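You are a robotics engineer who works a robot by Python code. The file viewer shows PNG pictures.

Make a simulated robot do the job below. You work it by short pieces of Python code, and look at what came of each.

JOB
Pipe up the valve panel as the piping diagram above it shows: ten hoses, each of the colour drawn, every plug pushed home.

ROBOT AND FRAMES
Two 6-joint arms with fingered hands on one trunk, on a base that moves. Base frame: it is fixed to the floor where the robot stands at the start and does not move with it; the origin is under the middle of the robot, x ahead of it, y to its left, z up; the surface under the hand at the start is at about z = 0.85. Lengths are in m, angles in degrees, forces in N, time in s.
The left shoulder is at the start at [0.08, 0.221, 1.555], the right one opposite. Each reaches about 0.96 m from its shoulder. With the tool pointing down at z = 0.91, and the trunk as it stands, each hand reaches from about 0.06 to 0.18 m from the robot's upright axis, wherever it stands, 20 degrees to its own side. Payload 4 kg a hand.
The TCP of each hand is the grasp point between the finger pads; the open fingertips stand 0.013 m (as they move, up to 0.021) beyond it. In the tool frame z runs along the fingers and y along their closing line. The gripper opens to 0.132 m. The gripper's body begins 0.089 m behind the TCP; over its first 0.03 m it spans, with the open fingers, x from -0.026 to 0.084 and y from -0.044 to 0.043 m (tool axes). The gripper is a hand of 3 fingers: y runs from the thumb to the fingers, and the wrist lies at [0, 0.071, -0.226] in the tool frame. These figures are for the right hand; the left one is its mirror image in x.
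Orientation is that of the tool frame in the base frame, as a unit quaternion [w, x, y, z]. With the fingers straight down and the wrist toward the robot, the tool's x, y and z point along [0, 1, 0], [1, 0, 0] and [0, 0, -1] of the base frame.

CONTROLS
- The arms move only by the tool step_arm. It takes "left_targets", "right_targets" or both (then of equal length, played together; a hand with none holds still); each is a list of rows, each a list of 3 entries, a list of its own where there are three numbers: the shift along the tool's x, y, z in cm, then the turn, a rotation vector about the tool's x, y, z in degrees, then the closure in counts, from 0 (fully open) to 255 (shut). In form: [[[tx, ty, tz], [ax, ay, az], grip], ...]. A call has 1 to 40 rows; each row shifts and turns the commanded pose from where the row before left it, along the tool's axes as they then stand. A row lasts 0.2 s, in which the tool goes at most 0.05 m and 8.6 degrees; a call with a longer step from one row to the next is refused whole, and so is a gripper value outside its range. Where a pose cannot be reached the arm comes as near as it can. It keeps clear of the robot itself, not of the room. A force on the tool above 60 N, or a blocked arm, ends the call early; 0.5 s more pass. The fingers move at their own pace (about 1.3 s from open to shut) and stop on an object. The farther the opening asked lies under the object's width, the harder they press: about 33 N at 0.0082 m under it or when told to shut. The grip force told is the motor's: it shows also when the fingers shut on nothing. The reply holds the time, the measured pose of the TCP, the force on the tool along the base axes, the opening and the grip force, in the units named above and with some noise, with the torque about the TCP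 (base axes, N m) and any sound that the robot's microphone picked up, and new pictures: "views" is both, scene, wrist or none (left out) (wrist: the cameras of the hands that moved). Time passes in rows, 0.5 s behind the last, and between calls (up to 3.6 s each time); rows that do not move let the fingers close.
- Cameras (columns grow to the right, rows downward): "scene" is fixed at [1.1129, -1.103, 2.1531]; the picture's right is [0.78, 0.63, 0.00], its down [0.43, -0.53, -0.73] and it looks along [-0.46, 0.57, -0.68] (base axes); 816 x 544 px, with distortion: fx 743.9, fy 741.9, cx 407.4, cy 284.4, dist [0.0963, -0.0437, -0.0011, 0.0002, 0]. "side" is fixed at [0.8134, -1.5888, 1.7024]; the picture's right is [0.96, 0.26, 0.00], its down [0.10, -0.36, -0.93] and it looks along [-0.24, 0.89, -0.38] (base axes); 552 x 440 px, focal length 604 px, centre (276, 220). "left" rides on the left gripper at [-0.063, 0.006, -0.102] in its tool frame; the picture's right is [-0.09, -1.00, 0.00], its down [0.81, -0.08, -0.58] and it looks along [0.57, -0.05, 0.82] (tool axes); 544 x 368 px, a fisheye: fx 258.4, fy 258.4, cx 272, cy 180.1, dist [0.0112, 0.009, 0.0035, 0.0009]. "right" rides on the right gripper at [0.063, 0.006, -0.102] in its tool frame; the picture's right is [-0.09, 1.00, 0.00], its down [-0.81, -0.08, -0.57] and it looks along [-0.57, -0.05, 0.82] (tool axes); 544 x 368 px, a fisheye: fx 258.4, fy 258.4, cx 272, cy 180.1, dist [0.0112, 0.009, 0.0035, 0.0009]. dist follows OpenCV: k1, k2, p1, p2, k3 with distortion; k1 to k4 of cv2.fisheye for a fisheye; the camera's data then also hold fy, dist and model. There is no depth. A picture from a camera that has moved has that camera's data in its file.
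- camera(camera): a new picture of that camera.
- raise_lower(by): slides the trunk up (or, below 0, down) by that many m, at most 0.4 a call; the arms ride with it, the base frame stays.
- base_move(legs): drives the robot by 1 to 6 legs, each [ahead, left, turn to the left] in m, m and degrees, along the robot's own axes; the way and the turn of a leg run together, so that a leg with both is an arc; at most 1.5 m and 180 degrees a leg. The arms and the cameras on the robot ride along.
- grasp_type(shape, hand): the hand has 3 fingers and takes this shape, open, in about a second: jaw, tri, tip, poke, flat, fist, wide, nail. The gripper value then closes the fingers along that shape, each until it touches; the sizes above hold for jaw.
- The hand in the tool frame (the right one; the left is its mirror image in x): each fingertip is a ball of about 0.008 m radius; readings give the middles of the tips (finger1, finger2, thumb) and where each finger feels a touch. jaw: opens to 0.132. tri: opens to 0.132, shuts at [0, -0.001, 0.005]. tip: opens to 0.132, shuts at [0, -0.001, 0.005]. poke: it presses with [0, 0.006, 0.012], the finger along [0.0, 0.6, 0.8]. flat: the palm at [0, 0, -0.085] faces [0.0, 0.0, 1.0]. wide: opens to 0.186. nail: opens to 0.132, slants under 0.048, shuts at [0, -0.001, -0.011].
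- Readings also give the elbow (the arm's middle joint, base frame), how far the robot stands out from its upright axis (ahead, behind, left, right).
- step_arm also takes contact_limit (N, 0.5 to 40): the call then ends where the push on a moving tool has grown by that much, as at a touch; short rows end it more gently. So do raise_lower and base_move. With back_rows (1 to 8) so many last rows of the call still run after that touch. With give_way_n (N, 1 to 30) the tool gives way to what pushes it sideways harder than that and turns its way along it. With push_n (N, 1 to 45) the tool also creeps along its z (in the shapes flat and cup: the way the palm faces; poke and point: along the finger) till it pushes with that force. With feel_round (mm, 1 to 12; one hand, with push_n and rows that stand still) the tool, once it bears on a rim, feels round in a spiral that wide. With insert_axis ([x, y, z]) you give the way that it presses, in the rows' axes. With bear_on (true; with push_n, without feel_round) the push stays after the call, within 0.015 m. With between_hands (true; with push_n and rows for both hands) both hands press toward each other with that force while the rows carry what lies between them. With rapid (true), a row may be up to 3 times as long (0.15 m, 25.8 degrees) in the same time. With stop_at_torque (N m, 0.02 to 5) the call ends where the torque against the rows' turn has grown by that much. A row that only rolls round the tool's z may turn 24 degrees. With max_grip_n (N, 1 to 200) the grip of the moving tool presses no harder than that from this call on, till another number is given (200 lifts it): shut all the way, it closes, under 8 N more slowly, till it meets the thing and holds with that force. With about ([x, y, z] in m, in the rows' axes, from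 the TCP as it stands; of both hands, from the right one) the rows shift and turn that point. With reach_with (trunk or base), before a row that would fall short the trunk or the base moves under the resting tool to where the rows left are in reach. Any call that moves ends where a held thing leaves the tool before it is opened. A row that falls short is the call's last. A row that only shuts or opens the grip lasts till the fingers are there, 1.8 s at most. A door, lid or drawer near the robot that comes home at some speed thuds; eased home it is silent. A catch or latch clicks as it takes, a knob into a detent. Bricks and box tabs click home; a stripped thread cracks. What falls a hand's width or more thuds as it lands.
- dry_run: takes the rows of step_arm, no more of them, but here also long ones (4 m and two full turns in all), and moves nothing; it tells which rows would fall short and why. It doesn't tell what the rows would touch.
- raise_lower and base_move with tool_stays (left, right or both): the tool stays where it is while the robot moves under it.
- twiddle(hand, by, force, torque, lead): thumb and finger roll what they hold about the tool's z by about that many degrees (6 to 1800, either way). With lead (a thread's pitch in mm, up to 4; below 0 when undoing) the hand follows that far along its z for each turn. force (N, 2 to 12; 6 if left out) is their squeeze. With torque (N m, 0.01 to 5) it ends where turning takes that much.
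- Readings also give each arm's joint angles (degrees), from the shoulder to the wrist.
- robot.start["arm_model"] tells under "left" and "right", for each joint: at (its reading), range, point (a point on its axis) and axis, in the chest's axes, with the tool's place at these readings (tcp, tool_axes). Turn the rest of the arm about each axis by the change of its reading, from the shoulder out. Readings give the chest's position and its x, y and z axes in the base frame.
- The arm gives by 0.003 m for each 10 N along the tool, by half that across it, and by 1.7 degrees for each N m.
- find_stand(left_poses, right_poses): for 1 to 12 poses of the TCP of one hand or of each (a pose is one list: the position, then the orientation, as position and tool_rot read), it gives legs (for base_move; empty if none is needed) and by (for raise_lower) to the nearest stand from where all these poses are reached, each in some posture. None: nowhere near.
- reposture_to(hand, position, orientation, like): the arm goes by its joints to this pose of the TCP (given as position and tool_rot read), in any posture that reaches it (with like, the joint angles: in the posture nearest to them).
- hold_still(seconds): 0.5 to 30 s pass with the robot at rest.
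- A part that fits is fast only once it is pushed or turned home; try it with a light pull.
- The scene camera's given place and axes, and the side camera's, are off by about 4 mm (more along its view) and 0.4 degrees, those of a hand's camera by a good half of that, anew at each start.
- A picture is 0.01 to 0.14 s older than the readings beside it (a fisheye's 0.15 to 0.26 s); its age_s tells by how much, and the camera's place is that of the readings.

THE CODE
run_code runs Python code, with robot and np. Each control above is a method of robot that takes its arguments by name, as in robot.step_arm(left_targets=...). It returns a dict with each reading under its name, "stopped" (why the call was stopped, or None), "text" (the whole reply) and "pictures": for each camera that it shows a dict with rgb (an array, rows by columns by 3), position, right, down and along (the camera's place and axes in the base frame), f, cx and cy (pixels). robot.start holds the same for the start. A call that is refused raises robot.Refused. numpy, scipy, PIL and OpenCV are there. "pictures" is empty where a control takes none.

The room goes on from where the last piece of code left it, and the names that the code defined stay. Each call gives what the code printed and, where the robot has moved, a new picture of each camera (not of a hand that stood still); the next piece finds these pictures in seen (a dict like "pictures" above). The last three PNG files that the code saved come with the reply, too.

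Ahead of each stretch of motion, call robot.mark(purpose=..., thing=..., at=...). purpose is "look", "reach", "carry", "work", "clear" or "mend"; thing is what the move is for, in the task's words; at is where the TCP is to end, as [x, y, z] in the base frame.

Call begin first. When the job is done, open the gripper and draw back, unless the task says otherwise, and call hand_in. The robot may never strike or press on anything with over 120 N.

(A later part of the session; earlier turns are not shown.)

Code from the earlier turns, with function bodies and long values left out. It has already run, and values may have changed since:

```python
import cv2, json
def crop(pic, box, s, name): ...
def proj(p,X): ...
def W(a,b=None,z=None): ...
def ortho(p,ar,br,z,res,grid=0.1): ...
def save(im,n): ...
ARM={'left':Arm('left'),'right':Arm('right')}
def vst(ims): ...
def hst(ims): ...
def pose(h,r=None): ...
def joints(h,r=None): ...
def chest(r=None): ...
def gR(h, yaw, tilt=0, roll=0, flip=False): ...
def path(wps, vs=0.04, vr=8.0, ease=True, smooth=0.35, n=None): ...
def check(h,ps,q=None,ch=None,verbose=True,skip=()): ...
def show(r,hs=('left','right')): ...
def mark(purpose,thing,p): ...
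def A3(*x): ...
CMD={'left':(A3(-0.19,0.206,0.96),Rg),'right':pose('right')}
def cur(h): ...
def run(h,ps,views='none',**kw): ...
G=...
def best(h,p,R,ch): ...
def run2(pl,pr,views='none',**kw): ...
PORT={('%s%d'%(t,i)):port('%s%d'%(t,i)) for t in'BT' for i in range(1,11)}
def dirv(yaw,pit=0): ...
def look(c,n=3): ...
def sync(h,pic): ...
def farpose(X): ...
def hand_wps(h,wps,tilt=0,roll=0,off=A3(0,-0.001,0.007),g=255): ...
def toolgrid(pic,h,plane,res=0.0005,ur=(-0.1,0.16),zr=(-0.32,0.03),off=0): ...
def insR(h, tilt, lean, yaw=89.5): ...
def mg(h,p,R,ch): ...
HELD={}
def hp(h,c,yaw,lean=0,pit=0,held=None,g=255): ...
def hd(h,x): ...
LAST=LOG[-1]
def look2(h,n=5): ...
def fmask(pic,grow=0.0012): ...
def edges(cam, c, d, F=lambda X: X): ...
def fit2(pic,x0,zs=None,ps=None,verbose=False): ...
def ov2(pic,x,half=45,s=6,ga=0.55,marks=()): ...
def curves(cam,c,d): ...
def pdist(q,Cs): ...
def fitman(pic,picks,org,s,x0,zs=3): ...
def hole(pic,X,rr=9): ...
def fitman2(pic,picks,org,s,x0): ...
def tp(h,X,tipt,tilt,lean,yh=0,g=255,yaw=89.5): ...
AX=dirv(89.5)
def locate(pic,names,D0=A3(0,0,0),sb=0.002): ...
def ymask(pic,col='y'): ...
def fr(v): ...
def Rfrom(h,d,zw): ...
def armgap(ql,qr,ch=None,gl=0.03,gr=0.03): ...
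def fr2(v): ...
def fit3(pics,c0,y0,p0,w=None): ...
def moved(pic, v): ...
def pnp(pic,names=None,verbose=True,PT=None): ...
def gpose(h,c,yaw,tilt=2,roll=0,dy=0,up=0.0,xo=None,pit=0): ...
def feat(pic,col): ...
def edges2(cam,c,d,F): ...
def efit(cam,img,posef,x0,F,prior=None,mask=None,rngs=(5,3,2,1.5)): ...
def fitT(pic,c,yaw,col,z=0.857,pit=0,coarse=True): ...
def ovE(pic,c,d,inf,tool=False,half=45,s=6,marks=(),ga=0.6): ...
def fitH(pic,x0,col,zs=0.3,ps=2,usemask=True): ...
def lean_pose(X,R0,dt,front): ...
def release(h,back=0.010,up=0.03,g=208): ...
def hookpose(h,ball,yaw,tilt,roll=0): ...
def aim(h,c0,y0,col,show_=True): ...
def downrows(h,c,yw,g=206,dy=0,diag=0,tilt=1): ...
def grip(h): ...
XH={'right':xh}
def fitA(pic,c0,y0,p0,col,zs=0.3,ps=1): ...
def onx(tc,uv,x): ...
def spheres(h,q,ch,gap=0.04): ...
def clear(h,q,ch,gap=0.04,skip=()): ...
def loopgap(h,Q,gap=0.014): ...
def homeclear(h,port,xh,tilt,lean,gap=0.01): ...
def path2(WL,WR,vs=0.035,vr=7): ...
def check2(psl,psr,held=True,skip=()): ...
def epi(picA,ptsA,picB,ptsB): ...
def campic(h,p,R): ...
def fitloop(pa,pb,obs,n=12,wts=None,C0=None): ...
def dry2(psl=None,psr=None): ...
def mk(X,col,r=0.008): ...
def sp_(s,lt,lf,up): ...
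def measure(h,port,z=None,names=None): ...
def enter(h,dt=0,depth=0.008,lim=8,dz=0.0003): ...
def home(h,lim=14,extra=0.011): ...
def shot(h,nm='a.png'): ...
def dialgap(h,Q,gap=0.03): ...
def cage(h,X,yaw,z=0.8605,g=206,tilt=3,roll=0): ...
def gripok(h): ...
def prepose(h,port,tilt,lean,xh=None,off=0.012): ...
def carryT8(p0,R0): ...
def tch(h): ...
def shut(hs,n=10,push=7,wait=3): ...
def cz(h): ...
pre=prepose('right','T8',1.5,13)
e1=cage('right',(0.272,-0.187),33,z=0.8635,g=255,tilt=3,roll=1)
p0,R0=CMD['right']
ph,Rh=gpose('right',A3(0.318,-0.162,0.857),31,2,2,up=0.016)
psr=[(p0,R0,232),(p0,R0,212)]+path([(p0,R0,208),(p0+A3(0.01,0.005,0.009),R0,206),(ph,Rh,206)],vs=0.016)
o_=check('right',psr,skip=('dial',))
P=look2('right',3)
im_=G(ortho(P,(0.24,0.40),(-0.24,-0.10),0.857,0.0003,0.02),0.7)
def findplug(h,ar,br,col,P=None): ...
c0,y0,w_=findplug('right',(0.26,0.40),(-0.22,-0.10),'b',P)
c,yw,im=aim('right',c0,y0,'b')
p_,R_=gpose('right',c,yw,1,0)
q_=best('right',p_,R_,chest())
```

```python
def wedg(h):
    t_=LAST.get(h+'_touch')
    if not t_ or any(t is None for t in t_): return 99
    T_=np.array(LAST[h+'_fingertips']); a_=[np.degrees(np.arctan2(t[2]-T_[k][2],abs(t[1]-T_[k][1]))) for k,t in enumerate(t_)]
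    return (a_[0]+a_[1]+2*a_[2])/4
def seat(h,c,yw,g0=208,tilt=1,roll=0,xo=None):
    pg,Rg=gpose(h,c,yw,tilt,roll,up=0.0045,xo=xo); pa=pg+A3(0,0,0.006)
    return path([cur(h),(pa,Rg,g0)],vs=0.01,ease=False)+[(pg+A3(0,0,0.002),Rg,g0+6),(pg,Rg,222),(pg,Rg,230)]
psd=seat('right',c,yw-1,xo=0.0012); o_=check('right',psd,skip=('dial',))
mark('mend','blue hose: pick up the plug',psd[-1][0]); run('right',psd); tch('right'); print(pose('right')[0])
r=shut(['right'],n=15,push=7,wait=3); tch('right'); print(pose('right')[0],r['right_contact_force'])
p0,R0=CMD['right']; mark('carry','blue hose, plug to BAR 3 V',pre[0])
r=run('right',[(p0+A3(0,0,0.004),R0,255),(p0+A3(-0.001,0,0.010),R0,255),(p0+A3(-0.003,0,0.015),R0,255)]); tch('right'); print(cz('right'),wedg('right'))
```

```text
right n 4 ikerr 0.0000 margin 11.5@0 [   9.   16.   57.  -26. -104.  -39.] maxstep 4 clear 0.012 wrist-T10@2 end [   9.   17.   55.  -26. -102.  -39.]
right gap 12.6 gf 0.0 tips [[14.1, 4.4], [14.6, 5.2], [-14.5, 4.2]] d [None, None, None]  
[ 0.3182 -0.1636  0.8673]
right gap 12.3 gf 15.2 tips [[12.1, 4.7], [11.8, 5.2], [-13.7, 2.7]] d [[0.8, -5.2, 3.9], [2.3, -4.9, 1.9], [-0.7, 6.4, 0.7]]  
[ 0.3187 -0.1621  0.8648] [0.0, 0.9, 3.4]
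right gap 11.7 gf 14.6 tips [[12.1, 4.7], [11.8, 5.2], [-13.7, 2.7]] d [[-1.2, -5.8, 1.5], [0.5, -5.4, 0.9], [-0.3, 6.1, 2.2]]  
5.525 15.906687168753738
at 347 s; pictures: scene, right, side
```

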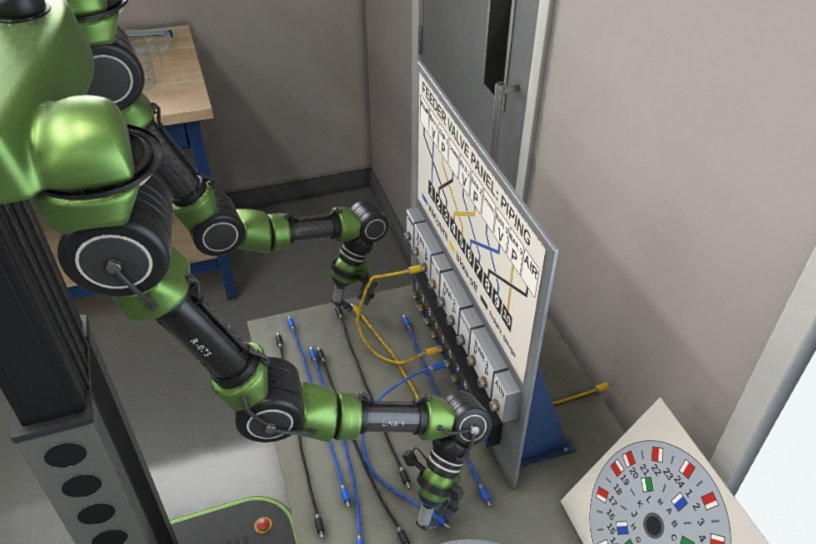

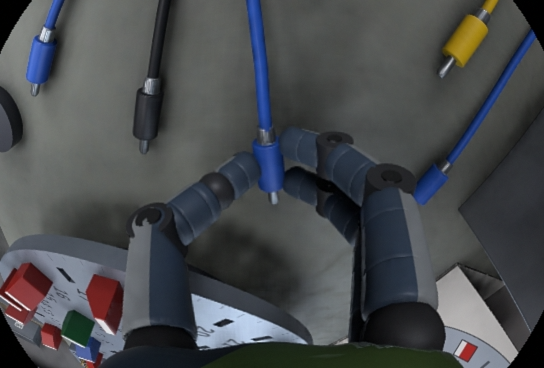

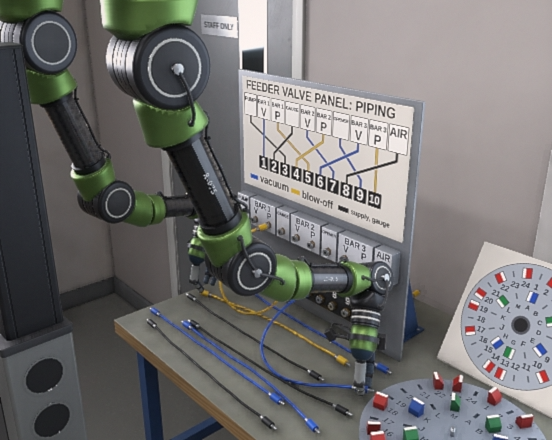

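```python
from scipy.optimize import least_squares
from scipy.ndimage import map_coordinates, distance_transform_edt
TL=0.44; NS=22
def rodfit(pa,da,pb=None,db=None,X0=None,ell=0.1,pins=(),pics=(),col='b',wimg=1.0,masks=None,freeplug=True):
    # pa: ferrule end of the first plug, da: direction in which the tube leaves it; pb/db likewise (None: free end with a plug on it)
    l=TL/NS; n=NS+(2 if pb is None else 0); Ls=np.r_[[l]*NS,[0.018]*(n-NS)]
    def nodes(x): 
        d=np.c_[np.cos(x[:n])*np.cos(x[n:]),np.sin(x[:n])*np.cos(x[n:]),np.sin(x[n:])]; return pa+np.vstack([np.zeros(3),np.cumsum(d*Ls[:,None],0)]),d
    s0=np.r_[0,np.cumsum(np.linalg.norm(np.diff(X0,axis=0),axis=1))]; ss=np.r_[0,np.cumsum(Ls)]/Ls.sum()*s0[-1]
    from scipy.interpolate import CubicSpline
    Y=CubicSpline(s0,X0)(ss); d=np.diff(Y,axis=0); x0=np.r_[np.unwrap(np.arctan2(d[:,1],d[:,0])),np.arcsin(d[:,2]/np.linalg.norm(d,axis=1))]
    DT=[]
    for p in pics:
        f=cv2.GaussianBlur(feat(p,col).astype(np.float32),(0,0),0.8); m=f>dict(b=38,y=45,k=-75)[col]
        DT.append(cv2.GaussianBlur((distance_transform_edt(~m)-np.minimum(distance_transform_edt(m),3)+3).astype(np.float32),(0,0),1.0))
    mass=np.ones(n+1); rad=np.full(n+1,0.003)
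    if pb is None: mass[-2]=3; rad[-2:]=0.007
    def f(x):
        X,d=nodes(x); D=np.vstack([da,d]+([-np.array(db)] if pb is not None else [])); k=np.diff(D,axis=0)/np.sqrt(l); k[0]*=1.2
        if pb is None: k[-1]*=5
        else: k[-1]*=1.2
        r=[k.ravel(),np.sqrt(2*l*mass*np.maximum(X[:,2]-0.80,1e-4)/ell**3),3000*np.minimum(0,X[:,2]-0.85-rad)]
        if pb is not None: r.append(3000*(X[-1]-pb))
        for Pp in pins:
            A,B=X[:-1],X[1:]; t=np.clip(((Pp-A)*(B-A)).sum(1)/Ls**2,0,1); Q=A+(B-A)*t[:,None]; r.append(1500*(Q[np.linalg.norm(Q-Pp,axis=1).argmin()]-Pp))
        for p,dt in zip(pics,DT):
            uv=proj(p,W(X[1:NS])); v=map_coordinates(dt,[uv[:,1],uv[:,0]],order=1,mode='nearest'); r.append(wimg*5*np.tanh(v/7))
        return np.concatenate(r)
    o=least_squares(f,x0,max_nfev=150); return nodes(o.x)[0]
def ovrod(p,X,box=None,s=3):
    uv=proj(p,W(X)); box=box or (int(max(0,uv[:,0].min()-25)),int(max(0,uv[:,1].min()-25)),int(uv[:,0].max()+25),int(uv[:,1].max()+25))
    im=cv2.resize(G(p['rgb'],0.8)[box[1]:box[3],box[0]:box[2]],None,fx=s,fy=s,interpolation=cv2.INTER_CUBIC)
    for q in uv: cv2.circle(im,tuple(int(v) for v in (q-box[:2]+0.5)*s),2,(255,0,0),-1)
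    return im
S1=look('scene',5); D1=look('side',5); P=look2('right',5); sync('right',P)
xh,inf=fitH(P,[-1.5,-1,7,0,0],'b',ps=1.5); XH['right']=xh; HELD['right']=hd('right',xh); print(xh)
pt,Rt=P['tcp']; cc,dd=HELD['right']; pb=pt+Rt@(cc-0.023*dd); db=-Rt@dd; pa=PORT['B6']-0.036*AX
X0=np.array([pa,(0.03,-0.16,0.9),(0.08,-0.235,0.86),(0.16,-0.25,0.853),(0.24,-0.21,0.86),pb])
Xp=rodfit(pa,-AX,pb,db,X0); Xi=rodfit(pa,-AX,pb,db,Xp,pics=(S1,D1,P))
print(np.c_[Xp,Xi].round(3)); save(vst([hst([ovrod(S1,Xp,s=4),ovrod(D1,Xp,s=4)]),hst([ovrod(S1,Xi,s=4),ovrod(D1,Xi,s=4)])]),'a.png')
```

```text
[-0.901  -1.9447  6.9465  0.3944  0.9057]
[[ 0.016 -0.078  0.933  0.016 -0.078  0.933]
 [ 0.016 -0.098  0.93   0.018 -0.098  0.929]
 [ 0.016 -0.117  0.924  0.018 -0.117  0.922]
 [ 0.017 -0.135  0.916  0.018 -0.135  0.914]
 [ 0.019 -0.153  0.906  0.019 -0.153  0.905]
 [ 0.023 -0.17   0.896  0.022 -0.17   0.896]
 [ 0.029 -0.186  0.886  0.027 -0.187  0.887]
 [ 0.037 -0.201  0.877  0.036 -0.203  0.878]
 [ 0.049 -0.215  0.869  0.048 -0.217  0.871]
 [ 0.063 -0.228  0.862  0.063 -0.229  0.865]
 [ 0.079 -0.238  0.857  0.08  -0.24   0.862]
 [ 0.098 -0.246  0.854  0.097 -0.248  0.859]
 [ 0.117 -0.25   0.853  0.117 -0.252  0.856]
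 [ 0.137 -0.252  0.853  0.137 -0.253  0.853]
 [ 0.157 -0.251  0.853  0.157 -0.253  0.853]
 [ 0.177 -0.247  0.853  0.176 -0.248  0.854]
 [ 0.196 -0.24   0.854  0.194 -0.239  0.855]
 [ 0.214 -0.232  0.856  0.212 -0.23   0.857]
 [ 0.231 -0.223  0.859  0.229 -0.221  0.86 ]
 [ 0.248 -0.212  0.862  0.247 -0.211  0.862]
 [ 0.264 -0.201  0.865  0.264 -0.201  0.864]
 [ 0.281 -0.19   0.867  0.28  -0.19   0.867]
 [ 0.297 -0.179  0.869  0.297 -0.179  0.868]]
at 347 s; pictures: a.png
```

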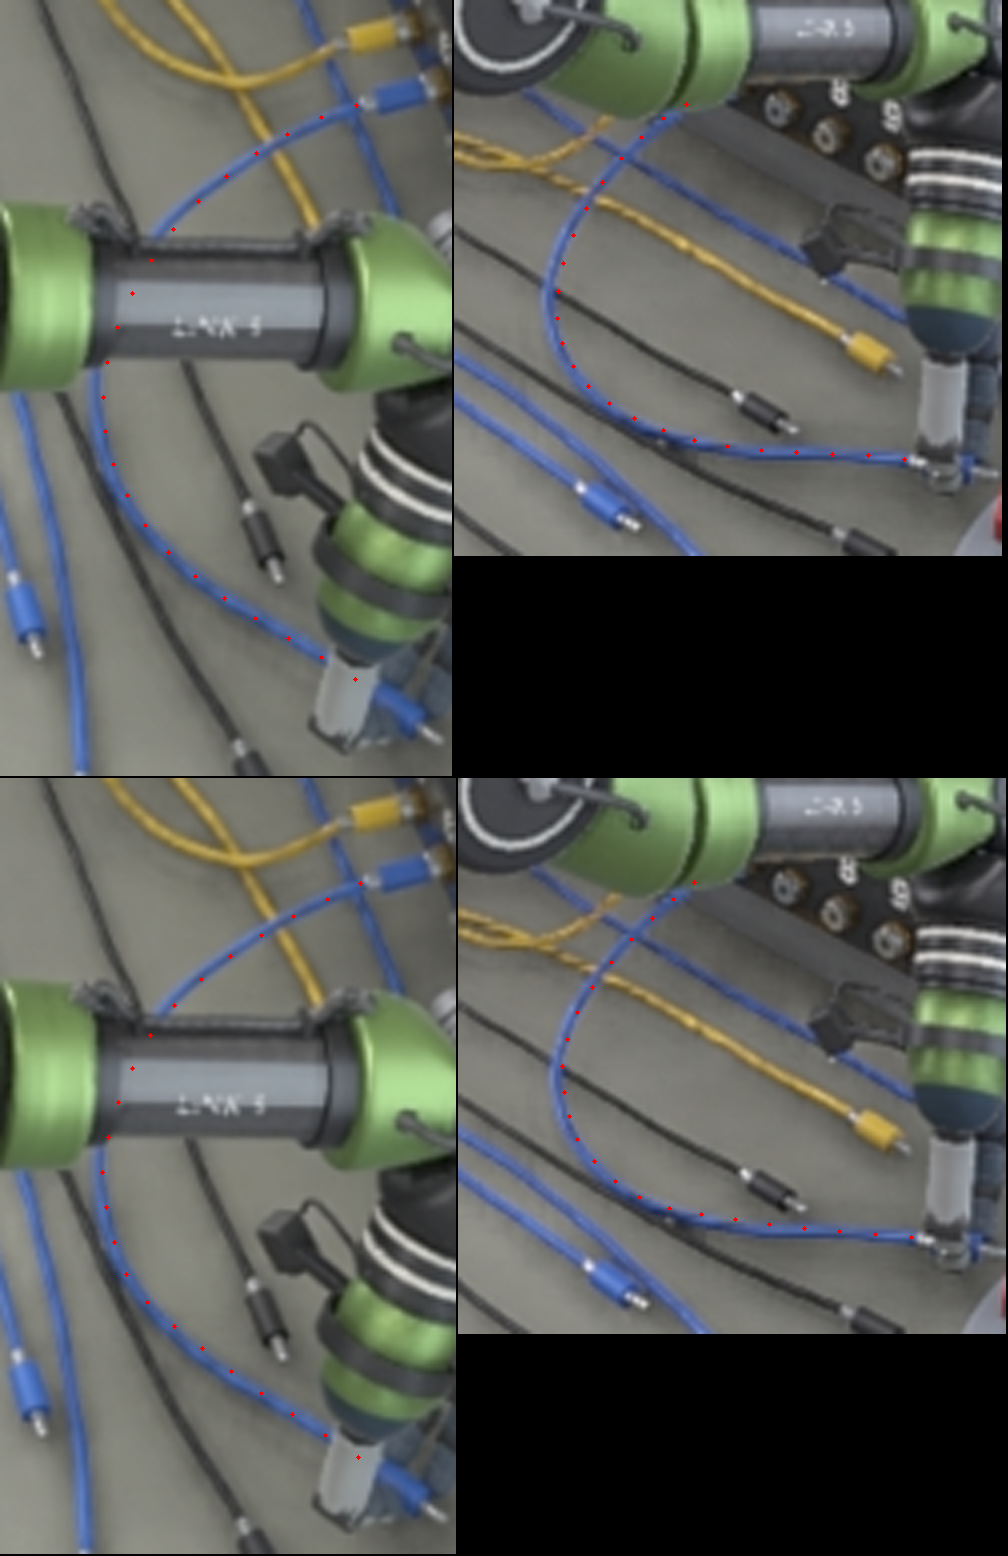

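```python
import time
def cagepitch(Pc,plug,X0):
    t0=time.time(); X=rodfit(pa,-AX,None,None,X0,pins=(Pc,plug)); d=X[-1]-X[-3]
    return X,np.degrees(np.arcsin(-d[2]/np.linalg.norm(d))),np.degrees(np.arctan2(d[1],d[0]))
X1=np.vstack([Xi,Xi[-1]+0.036*dirv(33)])
for Pc in [(0.06,-0.2,0.95),(0.06,-0.19,0.98),(0.09,-0.22,0.93),(0.09,-0.21,0.96),(0.12,-0.23,0.91),(0.12,-0.225,0.93),(0.15,-0.23,0.90),(0.15,-0.23,0.915)]:
    Pc=A3(*Pc); Xi2=X1.copy(); j=np.linalg.norm(X1[:,:2]-Pc[:2],axis=1).argmin(); Xi2[:,2]+=(Pc[2]-X1[j,2])*np.exp(-((np.arange(len(X1))-j)/6.)**2)
    X,pit,yw_=cagepitch(Pc,A3(0.305,-0.17,0.859),Xi2); print(Pc,'pitch %.1f yaw %.0f'%(pit,yw_),'end',X[-1].round(3),'node',np.linalg.norm(X-Pc,axis=1).argmin())
def cagep(h,Pc,yaw,tilt,lean,g=250):
    R=insR(h,tilt,lean,yaw); return (np.array(Pc)-R@A3(0,0,-0.004),R,g)
qr=joints('right')
for Pc in[(0.09,-0.215,0.94),(0.12,-0.225,0.925)]:
  for yw_,tl,ln in[(120,0,25),(135,-15,20),(135,-20,25),(150,-25,15),(150,-30,20),(120,-10,35)]:
    w=cagep('left',A3(*Pc),yw_,tl,ln); q_=best('left',w[0],w[1],chest())
    print(Pc,yw_,tl,ln,None if q_ is None else (int(ARM['left'].margin(q_)),clear('left',q_,chest(),0.01),armgap(q_,qr),loopgap('left',[q_])[:3]))
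```

```text
[ 0.06 -0.2   0.95] pitch -4.6 yaw 35 end [ 0.334 -0.149  0.862] node 7
[ 0.06 -0.19  0.98] pitch -8.4 yaw 35 end [ 0.318 -0.161  0.861] node 7
[ 0.09 -0.22  0.93] pitch 2.1 yaw 35 end [ 0.353 -0.137  0.857] node 8
[ 0.09 -0.21  0.96] pitch 1.3 yaw 31 end [ 0.354 -0.14   0.857] node 8
[ 0.12 -0.23  0.91] pitch 1.2 yaw 35 end [ 0.361 -0.131  0.857] node 10
[ 0.12  -0.225  0.93 ] pitch 0.4 yaw 34 end [ 0.362 -0.131  0.857] node 10
[ 0.15 -0.23  0.9 ] pitch 0.0 yaw 35 end [ 0.37  -0.125  0.857] node 11
[ 0.15  -0.23   0.915] pitch -0.0 yaw 35 end [ 0.367 -0.126  0.857] node 11
(0.09, -0.215, 0.94) 120 0 25 (13, (0.1324, 'finger', 'B6'), (np.float64(0.08), 'wrist', 'fore'), (0.163, 'finger', 'h3'))
(0.09, -0.215, 0.94) 135 -15 20 (7, (0.0878, 'wrist', 'topblk'), (np.float64(0.109), 'wrist', 'fore'), (0.155, 'finger', 'h3'))
(0.09, -0.215, 0.94) 135 -20 25 (10, (0.0866, 'wrist', 'topblk'), (np.float64(0.113), 'finger', 'cam'), (0.138, 'wrist', 'h3'))
(0.09, -0.215, 0.94) 150 -25 15 (6, (0.0629, 'wrist', 'topblk'), (np.float64(0.116), 'finger', 'cam'), (0.123, 'wrist', 'h3'))
(0.09, -0.215, 0.94) 150 -30 20 (9, (0.0684, 'wrist', 'topblk'), (np.float64(0.117), 'finger', 'cam'), (0.103, 'wrist', 'h3'))
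(0.09, -0.215, 0.94) 120 -10 35 (20, (0.1227, 'wrist', 'topblk'), (np.float64(0.114), 'finger', 'cam'), (0.15, 'wrist', 'h3'))
(0.12, -0.225, 0.925) 120 0 25 (16, (0.1268, 'hand', 'table'), (np.float64(0.05), 'wrist', 'fore'), (0.184, 'hand', 'h3'))
(0.12, -0.225, 0.925) 135 -15 20 (11, (0.095, 'wrist', 'topblk'), (np.float64(0.076), 'wrist', 'fore'), (0.173, 'hand', 'h3'))
(0.12, -0.225, 0.925) 135 -20 25 (15, (0.0947, 'wrist', 'topblk'), (np.float64(0.086), 'finger', 'cam'), (0.161, 'wrist', 'h3'))
(0.12, -0.225, 0.925) 150 -25 15 (10, (0.0721, 'wrist', 'topblk'), (np.float64(0.089), 'finger', 'cam'), (0.147, 'wrist', 'h3'))
(0.12, -0.225, 0.925) 150 -30 20 (14, (0.0751, 'wrist', 'T6'), (np.float64(0.091), 'finger', 'cam'), (0.127, 'wrist', 'h3'))
(0.12, -0.225, 0.925) 120 -10 35 (23, (0.1147, 'hand', 'table'), (np.float64(0.087), 'finger', 'cam'), (0.165, 'hand', 'h3'))
at 347 s; pictures: none, as the robot has not moved
```

```python
for Pc in [(0.19,-0.225,0.90),(0.19,-0.22,0.92),(0.19,-0.215,0.94),(0.21,-0.215,0.89),(0.21,-0.215,0.905),(0.21,-0.21,0.92),(0.23,-0.205,0.885),(0.23,-0.205,0.90)]:
    Pc=A3(*Pc); Xi2=X1.copy(); j=np.linalg.norm(X1[:,:2]-Pc[:2],axis=1).argmin(); Xi2[:,2]+=(Pc[2]-X1[j,2])*np.exp(-((np.arange(len(X1))-j)/6.)**2)
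    X=rodfit(pa,-AX,None,None,Xi2,pins=(Pc,)); d=X[-1]-X[-3]; j=np.linalg.norm(X-Pc,axis=1).argmin()
    print(Pc,'pitch %.1f yaw %.0f'%(np.degrees(np.arcsin(-d[2]/np.linalg.norm(d))),np.degrees(np.arctan2(d[1],d[0]))),'end',X[-1].round(3),'node',j,'s %.3f'%np.linalg.norm(X[-1]-0.013*d/0.036-Pc))
p_,R_=gpose('right',A3(0.32,-0.165,0.86),30,0,0); qr=best('right',p_,R_,chest())
for Pc in[(0.19,-0.22,0.92),(0.21,-0.215,0.905)]:
  for yw_,tl,ln in[(120,0,35),(120,-10,45),(135,-20,35),(150,-30,25),(150,-35,30),(170,-40,15),(180,-45,10)]:
    w=cagep('left',A3(*Pc),yw_,tl,ln); q_=best('left',w[0],w[1],chest())
    print(Pc,yw_,tl,ln,None if q_ is None else (int(ARM['left'].margin(q_)),clear('left',q_,chest(),0.01),armgap(q_,qr,gl=0.01,gr=0.02),loopgap('left',[q_])[:3]))
```

```text
[ 0.19  -0.225  0.9  ] pitch -0.0 yaw -20 end [ 0.403 -0.303  0.857] node 12 s 0.218
[ 0.19 -0.22  0.92] pitch 1.3 yaw -18 end [ 0.404 -0.288  0.857] node 12 s 0.221
[ 0.19  -0.215  0.94 ] pitch 9.2 yaw -16 end [ 0.404 -0.275  0.857] node 12 s 0.224
[ 0.21  -0.215  0.89 ] pitch -0.0 yaw -13 end [ 0.417 -0.262  0.857] node 13 s 0.202
[ 0.21  -0.215  0.905] pitch 1.4 yaw -12 end [ 0.416 -0.258  0.857] node 13 s 0.203
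[ 0.21 -0.21  0.92] pitch 6.5 yaw -11 end [ 0.418 -0.25   0.857] node 13 s 0.208
[ 0.23  -0.205  0.885] pitch 0.1 yaw -5 end [ 0.422 -0.222  0.857] node 14 s 0.182
[ 0.23  -0.205  0.9  ] pitch 5.5 yaw -4 end [ 0.423 -0.22   0.857] node 14 s 0.185
(0.19, -0.22, 0.92) 120 0 35 (29, (0.1109, 'hand', 'table'), (np.float64(0.013), 'wrist', 'fore'), (0.214, 'hand', 'h3'))
(0.19, -0.22, 0.92) 120 -10 45 (38, (0.0968, 'hand', 'table'), (np.float64(0.036), 'finger', 'cam'), (0.19, 'flange', 'h3'))
(0.19, -0.22, 0.92) 135 -20 35 (29, (0.1061, 'hand', 'table'), (np.float64(0.032), 'finger', 'cam'), (0.192, 'flange', 'h3'))
(0.19, -0.22, 0.92) 150 -30 25 (25, (0.0813, 'wrist', 'T7'), (np.float64(0.032), 'finger', 'cam'), (0.174, 'wrist', 'h3'))
(0.19, -0.22, 0.92) 150 -35 30 (28, (0.0847, 'wrist', 'T7'), (np.float64(0.033), 'finger', 'cam'), (0.158, 'wrist', 'h3'))
(0.19, -0.22, 0.92) 170 -40 15 (27, (0.0743, 'wrist', 'T6'), (np.float64(0.038), 'finger', 'cam'), (0.139, 'wrist', 'h3'))
(0.19, -0.22, 0.92) 180 -45 10 (30, (0.0823, 'wrist', 'T6'), (np.float64(0.041), 'finger', 'cam'), (0.124, 'wrist', 'h3'))
(0.21, -0.215, 0.905) 120 0 35 (34, (0.0959, 'hand', 'table'), (np.float64(0.003), 'wrist', 'fore'), (0.221, 'hand', 'h3'))
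(0.21, -0.215, 0.905) 120 -10 45 (42, (0.0818, 'hand', 'table'), (np.float64(0.023), 'finger', 'cam'), (0.193, 'flange', 'h3'))
(0.21, -0.215, 0.905) 135 -20 35 (34, (0.0912, 'hand', 'table'), (np.float64(0.017), 'finger', 'cam'), (0.194, 'wrist', 'h3'))
(0.21, -0.215, 0.905) 150 -30 25 (31, (0.074, 'wrist', 'T7'), (np.float64(0.018), 'finger', 'cam'), (0.17, 'wrist', 'h3'))
(0.21, -0.215, 0.905) 150 -35 30 (34, (0.0763, 'wrist', 'T7'), (np.float64(0.021), 'finger', 'cam'), (0.152, 'wrist', 'h3'))
(0.21, -0.215, 0.905) 170 -40 15 (33, (0.0695, 'wrist', 'T7'), (np.float64(0.028), 'finger', 'cam'), (0.134, 'wrist', 'h3'))
(0.21, -0.215, 0.905) 180 -45 10 (35, (0.0793, 'wrist', 'T6'), (np.float64(0.034), 'finger', 'cam'), (0.117, 'wrist', 'h3'))
at 347 s; pictures: none, as the robot has not moved
```

```python
def tipsat(h,X,yaw,tilt,lean,g):
    R=insR(h,tilt,lean,yaw); return (np.array(X)-R@A3(0,0,0.005),R,g)
cg=tipsat('left',A3(0.022,-0.171,0.881),108,3,8,192); hvl=(cg[0]+A3(-0.004,0,0.045),cg[1],192)
p0,R0,_=cur('left')
psl=path([cur('left'),(A3(-0.27,-0.2,0.925),insR('left',4,16,185),204),(A3(-0.17,-0.265,0.945),insR('left',6,24,150),200),(A3(-0.04,-0.215,0.945),insR('left',5,15,118),194),hvl],vs=0.035)+path([hvl,cg],vs=0.014,ease=False)
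p1,R1,_=cur('right'); pd=A3(p1[0]+0.002,p1[1]+0.001,0.866)
psr=path([cur('right'),(pd,R1,255)],vs=0.004)
ol,orr=check2(psl,psr,held=False,skip=('dial',)); print(np.round(ol['m']))
if dry2(psl,psr) and ol['margin']>1.5 and ol['clear']>0.005:
    mark('mend','blue hose: lift its tube with the left hand for a deeper grip on the plug',cg[0]); r=run2(psl,psr); tch('right'); show(r)
```

```text
left n 19 ikerr 0.0000 margin 2.5@1 [   5.    5.   79.    1. -113.    8.] maxstep 9 clear 0.042 wrist-topblk@0 end [ -37.   20.   54.  -20. -100.  -33.]
right n 5 ikerr 0.0000 margin 10.8@0 [   8.   15.   59.  -26. -104.  -39.] maxstep 1 clear 0.014 wrist-T10@4 end [   8.   16.   56.  -26. -102.  -38.]
arms ((np.float64(0.094), 'wrist', 'fore'), 17) loops (0.005, 'cam', 'h3', 0, array([-0.175, -0.159,  1.01 ])) (0.271, 'wrist', 'h3', 3, array([-0.028, -0.076,  0.933]))
left row max 3.4 cm 7.8 deg; right row max 0.3 cm 0.0 deg; 
[ 3.  2.  3.  4.  5.  7.  9.  9.  7.  6.  5.  4.  5.  6.  7.  9. 11. 13. 15.]
dry: every row is in reach
right gap 11.6 gf 15.0 tips [[10.9, 5.1], [11.8, 5.2], [-13.7, 2.7]] d [[-0.2, -4.9, 0.9], [0.2, -5.4, 0.5], [-0.2, 5.6, 2.3]]  
left p [ 0.0199 -0.1721  0.8855] F [-0.8051 -0.043   0.5   ] M [ 0.0078 -0.0306 -0.02  ] gap 0.029 gf 0.0 q [ -37.3   19.4   55.7  -20.2 -100.   -33.2]
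right p [ 0.318  -0.1619  0.8676] F [-0.4689  0.1737  0.8   ] M [ 0.006   0.0276 -0.01  ] gap 0.0116 gf 15.0 q [   8.5   15.5   57.   -25.7 -103.   -38.6]
t 352.5 chest [-0.0049 -0.6338  1.5853] {'stopped': None, 'right_touch': [[0.0112, 0.006, 0.006], [-0.0128, 0.0064, 0.0057], [0.0003, -0.0081, 0.005]], "left joints allow a turn about the tool's z of": [130.0, -210.0], "right joints allow a turn about the tool's z of": [220.0, -130.0]}
at 352 s; pictures: scene, right, left, side
```

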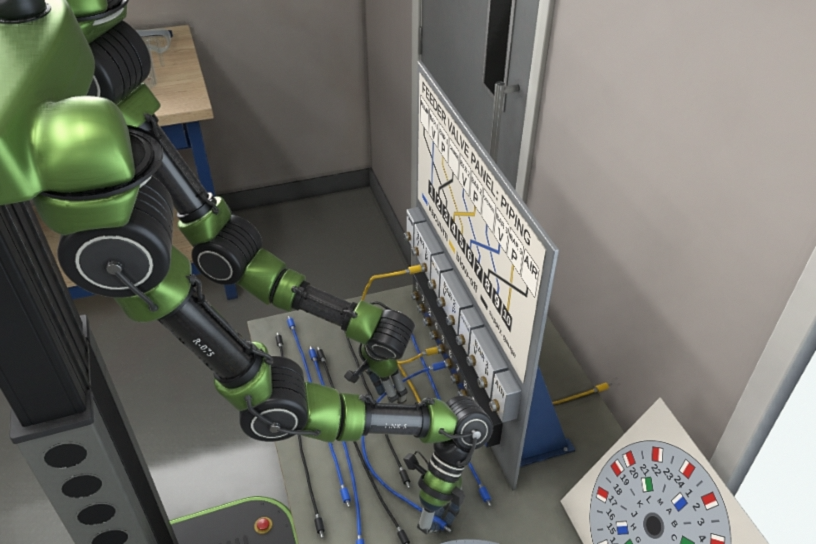

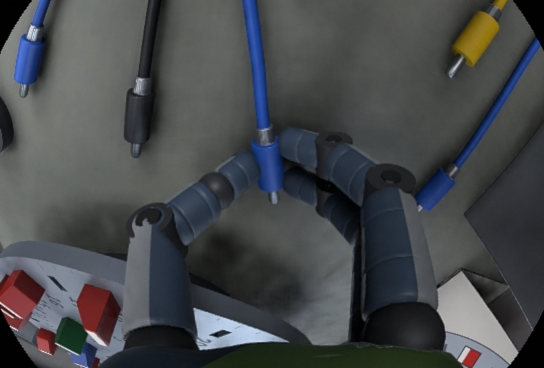

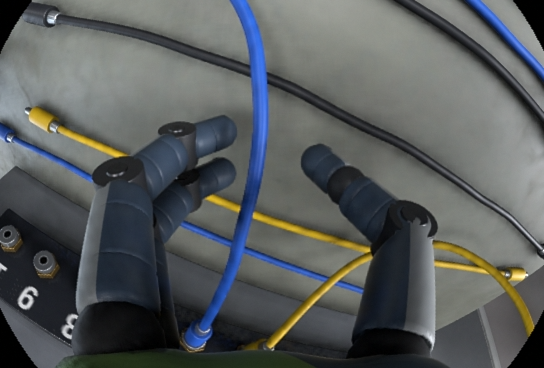

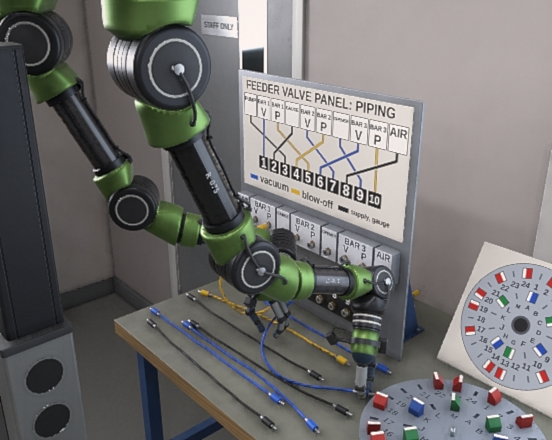

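```python
w0=cur('left')
ws=[(w0[0],w0[1],255),tipsat('left',A3(0.043,-0.208,0.884),130,-5,14,255),tipsat('left',A3(0.092,-0.24,0.891),152,-18,18,255),tipsat('left',A3(0.148,-0.242,0.897),165,-32,17,255),tipsat('left',A3(0.188,-0.228,0.899),170,-40,15,255)]
psl=[(w0[0],w0[1],225),(w0[0],w0[1],255)]+path(ws,vs=0.02,vr=7)
ol,orr=check2(psl,[cur('right')],held=False,skip=('dial',)); print(np.round(ol['m']))
if dry2(psl) and ol['margin']>1.5 and ol['clear']>0.005:
    mark('mend','blue hose: lift its tube with the left hand for a deeper grip on the plug',ws[-1][0]); r=run('left',psl,max_grip_n=10); tch('left'); tch('right'); show(r)
```

```text
left n 16 ikerr 0.0000 margin 11.3@6 [ -36.   15.   63.    1. -104.  -14.] maxstep 6 clear 0.069 finger-B6@0 end [-36.  20.  49.  40. -86.  -3.]
right n 1 ikerr 0.0000 margin 12.7@0 [   9.   16.   56.  -26. -102.  -38.] maxstep 1 clear 0.014 wrist-T10@0 end [   9.   16.   56.  -26. -102.  -38.]
arms ((np.float64(0.047), 'finger', 'cam'), 15) loops (0.078, 'finger', 'h3', 1, array([-0.059, -0.108,  0.883])) (0.271, 'wrist', 'h3', 0, array([-0.028, -0.076,  0.933]))
left row max 1.9 cm 6.6 deg; right row max 0.0 cm 0.0 deg; 
[15. 15. 15. 13. 12. 11. 11. 12. 14. 16. 18. 21. 23. 26. 28. 29.]
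dry: every row is in reach
left gap 0.2 gf 9.9 tips [[4.4, 4.3], [3.3, 4.4], [-3.4, 2.9]] d [None, None, None]  
right gap 11.3 gf 15.2 tips [[8.8, 4.3], [10.9, 4.6], [-13.1, 2.7]] d [[0.1, -4.9, 1.3], [-0.4, -6.0, 2.7], [-0.1, 5.7, 2.3]]  
left p [ 0.1831 -0.2304  0.9031] F [-0.3904 -0.1326  0.6   ] M [ 0.0054 -0.0084  0.02  ] gap 0.0002 gf 9.9 q [-36.5  18.6  51.5  40.3 -86.7  -2.4]
right p [ 0.3179 -0.1621  0.8679] F [ 0.4931 -0.396  -0.2   ] M [-0.0336 -0.0217 -0.02  ] gap 0.0113 gf 15.2 q [   8.5   15.5   57.1  -25.7 -103.1  -38.7]
t 357.3 chest [-0.0048 -0.634   1.5853] {'stopped': None, 'right_touch': [[0.0121, 0.0039, 0.0056], [-0.0122, 0.0049, 0.0073], [0.0, -0.0074, 0.005]], "left joints allow a turn about the tool's z of": [340.0, -250.0]}
at 358 s; pictures: scene, left, side
```

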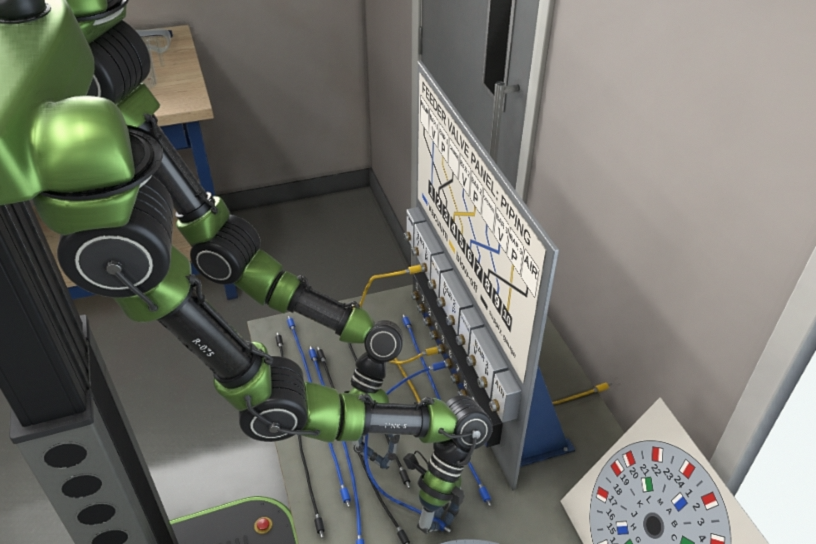

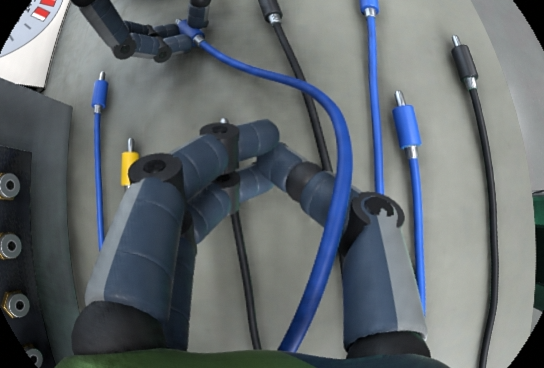

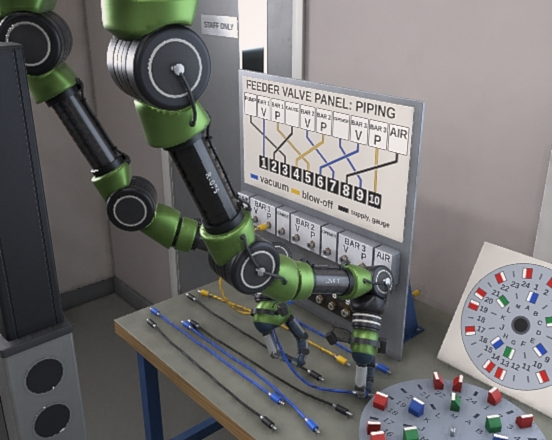

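```python
S1=look('scene',5); D1=look('side',5); P=look2('right',5); L=look2('left',5); sync('left',L); sync('right',P)
pl_,Rl_=L['tcp']; crook=pl_+Rl_@A3(0,-0.028,-0.036); print('crook',crook)
pt,Rt=P['tcp']; pb=pt+Rt@(cc-0.023*dd); db=-Rt@dd
X2=Xi.copy(); j=np.linalg.norm(X2[:,:2]-crook[:2],axis=1).argmin(); X2[:,2]+=(crook[2]-X2[j,2])*np.exp(-((np.arange(len(X2))-j)/5.)**2)
Xc=rodfit(pa,-AX,pb,db,X2,pins=(crook,)); Xc2=rodfit(pa,-AX,pb,db,Xc,pins=(crook,),pics=(S1,D1,L))
print(np.c_[Xc,Xc2][8:].round(3)); save(hst([ovrod(D1,Xc,s=4),ovrod(L,Xc,(150,0,400,368),2),ovrod(L,Xc2,(150,0,400,368),2)]),'a.png')
def freepitch(Pc,plug,X0,ell=0.1):
    # free end, the plug's middle kept over 'plug' sideways only
    X=rodfit(pa,-AX,None,None,X0,pins=(Pc,plug),ell=ell); d=X[-1]-X[-3]
    return np.degrees(np.arcsin(-d[2]/np.linalg.norm(d))).round(1),np.degrees(np.arctan2(d[1],d[0])).round(),(X[-1]-0.013*d/0.036).round(3)
X1=np.vstack([Xc,Xc[-1]-0.036*db])
for sh in[(0,0,0),(0,0,0.02),(0.025,0.005,0),(0.025,0.005,0.015),(0.03,0.01,0.03)]:
    w=(pl_+A3(*sh),Rl_); q_=best('left',w[0],w[1],chest())
    print(sh,freepitch(crook+A3(*sh),A3(0.325,-0.158,0.858),X1),armgap(q_,joints('right'),gl=0.01,gr=0.02),int(ARM['left'].margin(q_)))
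```

```text
crook [ 0.1551 -0.2602  0.9235]
[[ 0.068 -0.225  0.926  0.072 -0.225  0.929]
 [ 0.084 -0.237  0.928  0.087 -0.238  0.932]
 [ 0.101 -0.247  0.929  0.104 -0.247  0.933]
 [ 0.119 -0.255  0.929  0.123 -0.255  0.931]
 [ 0.139 -0.259  0.927  0.141 -0.26   0.927]
 [ 0.158 -0.26   0.923  0.161 -0.262  0.922]
 [ 0.177 -0.258  0.915  0.179 -0.262  0.915]
 [ 0.194 -0.254  0.906  0.196 -0.257  0.904]
 [ 0.209 -0.246  0.896  0.211 -0.249  0.894]
 [ 0.224 -0.237  0.887  0.226 -0.239  0.885]
 [ 0.239 -0.226  0.878  0.241 -0.229  0.877]
 [ 0.253 -0.214  0.871  0.256 -0.217  0.87 ]
 [ 0.268 -0.201  0.866  0.27  -0.204  0.865]
 [ 0.283 -0.189  0.863  0.284 -0.19   0.862]
 [ 0.299 -0.177  0.862  0.299 -0.178  0.862]]
(0, 0, 0) (np.float64(3.5), np.float64(51.0), array([ 0.322, -0.161,  0.858])) (np.float64(0.052), 'finger', 'cam') 28
(0, 0, 0.02) (np.float64(9.8), np.float64(51.0), array([ 0.318, -0.166,  0.86 ])) (np.float64(0.043), 'finger', 'cam') 24
(0.025, 0.005, 0) (np.float64(3.2), np.float64(53.0), array([ 0.329, -0.153,  0.858])) (np.float64(0.03), 'finger', 'cam') 31
(0.025, 0.005, 0.015) (np.float64(6.1), np.float64(55.0), array([ 0.324, -0.16 ,  0.858])) (np.float64(0.022), 'finger', 'cam') 28
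(0.03, 0.01, 0.03) (np.float64(26.4), np.float64(52.0), array([ 0.319, -0.166,  0.863])) (np.float64(0.01), 'finger', 'cam') 26
at 362 s; pictures: a.png
```

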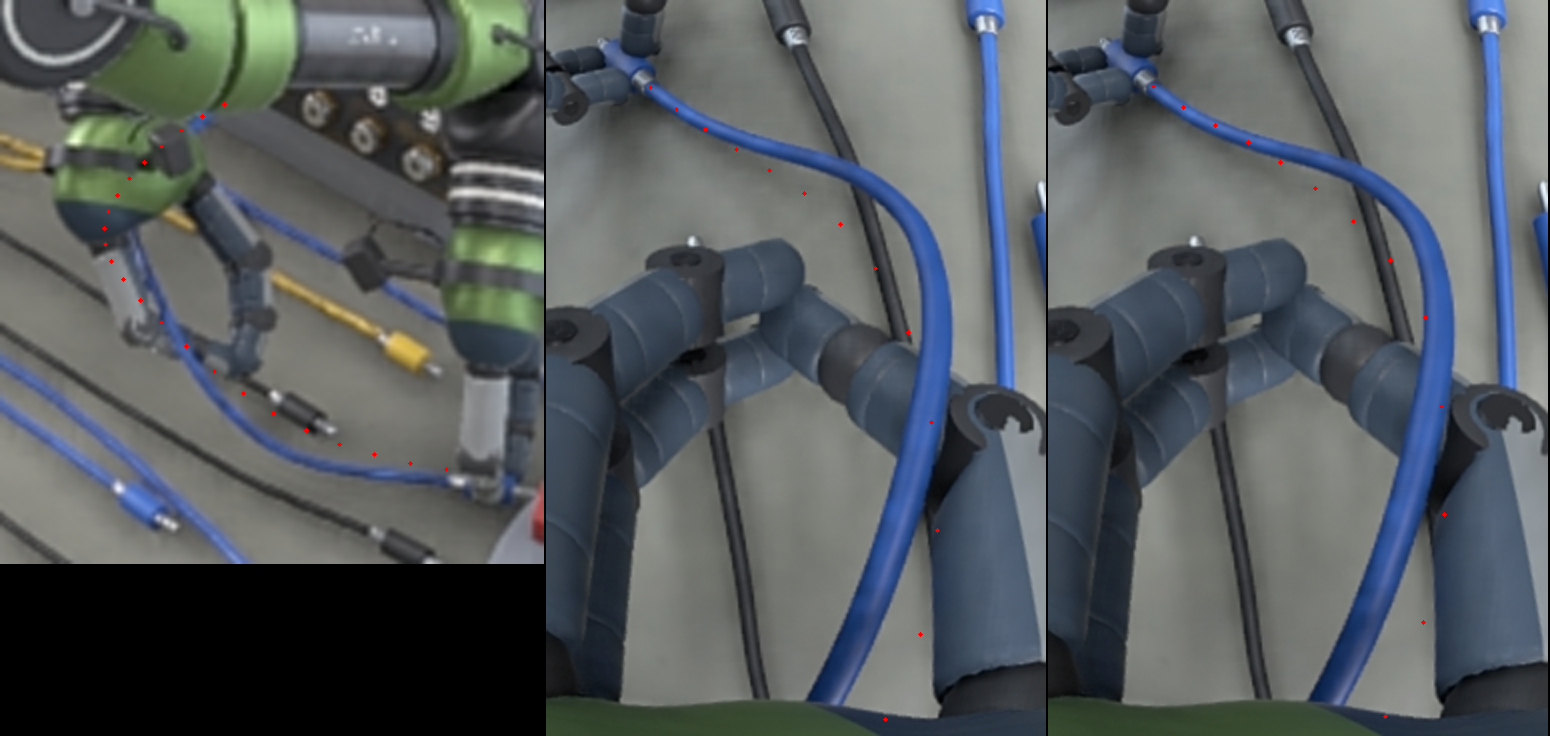

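```python
w0=cur('left'); w1=(w0[0]+A3(0.004,0.016,0.035),w0[1],255)
psl=path([w0,w1],vs=0.012); p1,R1,_=cur('right')
psr=[(p1,R1,255)]*(len(psl)-1)+[(p1,R1,235),(p1,R1,220),(p1,R1,220)]
ol,orr=check2(psl,psr,held=False,skip=('dial',))
r=run2(psl,psr); tch('right')
```

```text
left n 6 ikerr 0.0000 margin 23.2@5 [-36.  19.  57.  40. -92.   1.] maxstep 2 clear 0.072 wrist-T6@5 end [-36.  19.  57.  40. -92.   1.]
right n 8 ikerr 0.0000 margin 12.2@0 [   9.   16.   56.  -26. -103.  -39.] maxstep 1 clear 0.014 wrist-T10@0 end [   9.   16.   56.  -26. -103.  -39.]
arms ((np.float64(0.028), 'tip', 'cam'), 5) loops (0.134, 'wrist', 'h3', 0, array([-0.028, -0.076,  0.933])) (0.273, 'wrist', 'h3', 7, array([-0.028, -0.076,  0.933]))
left row max 0.9 cm 0.0 deg; right row max 0.0 cm 0.0 deg; 
right gap 17.0 gf 0.0 tips [[12.2, 3.9], [13.7, 4.2], [-15.5, 2.3]] d [None, None, [1.1, 6.4, 4.6]]
at 364 s; pictures: scene, right, left, side
```

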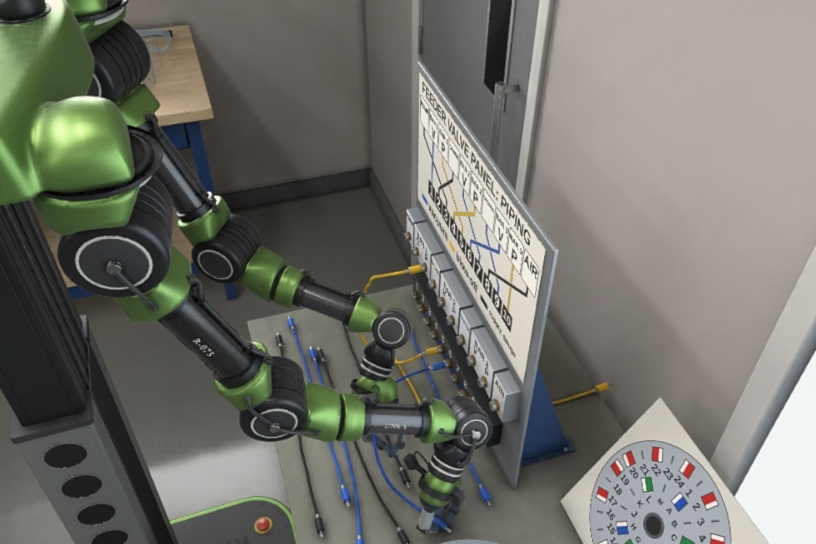

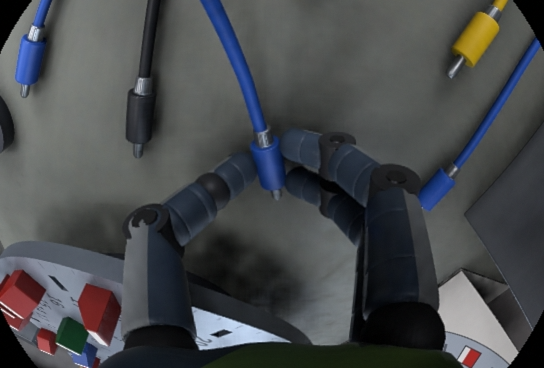

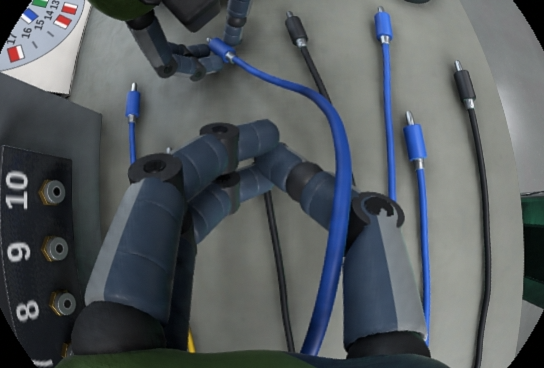

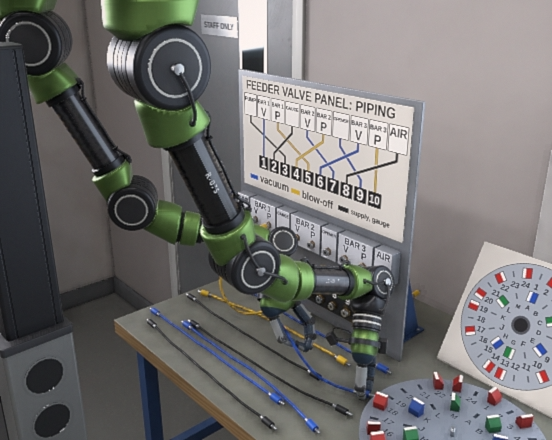

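```python
P=look2('right',5); L=look2('left',5); sync('left',L); sync('right',P); D1=look('side',5)
def fitTilt(pic,c0,y0,p0,col):
    # plug with its front edge (or pin) on the table, nose down by an unknown angle
    m=cv2.GaussianBlur(fmask(pic,0.0005).astype(np.float32),(0,0),0.7)
    def zc(p):
        t=np.radians(abs(p)); return 0.85+max(0.007*np.cos(t)+0.013*np.sin(t),0.003+0.023*np.sin(t))
    x,inf=efit(pic,feat(pic,col),lambda x:(A3(x[0]/1000,x[1]/1000,zc(x[3])),dirv(x[2],x[3])),[c0[0]*1000,c0[1]*1000,y0,p0],W,prior=lambda x:[(x[3]-p0)/8],mask=m,rngs=(7,5,3,2,1.5))
    return A3(x[0]/1000,x[1]/1000,zc(x[3])),x[2],x[3],inf
c0,y0,w_=findplug('right',(0.28,0.40),(-0.21,-0.10),'b',P); print(c0,y0)
for p0_ in(-2,-10,-18):
    c,yw,pit,inf=fitTilt(P,c0,y0,p0_,'b'); print(c,round(yw,1),round(pit,1),inf['rms'],inf['bloom'],np.round(P['tcp'][1].T@(c-P['tcp'][0])*1000,1))
save(hst([ovE(P,c,dirv(yw,pit),inf,half=60,s=6),cv2.resize(G(L['rgb'])[0:150,120:330],None,fx=4.5,fy=4.5,interpolation=cv2.INTER_CUBIC)]),'a.png'); crop(D1,(250,290,400,420),7,'b.png')
```

```text
[ 0.3233 -0.1623] 40.31637827664929
[ 0.3195 -0.1645  0.8587] 36.6 -7.8 0.28 0.71 [-1.4 -2.   8.5]
[ 0.3195 -0.1645  0.8587] 36.6 -7.8 0.28 0.71 [-1.4 -2.   8.5]
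[ 0.3194 -0.1644  0.8596] 36.1 -12.3 0.31 0.56 [-1.4 -1.9  7.6]
at 364 s; pictures: a.png, b.png
```

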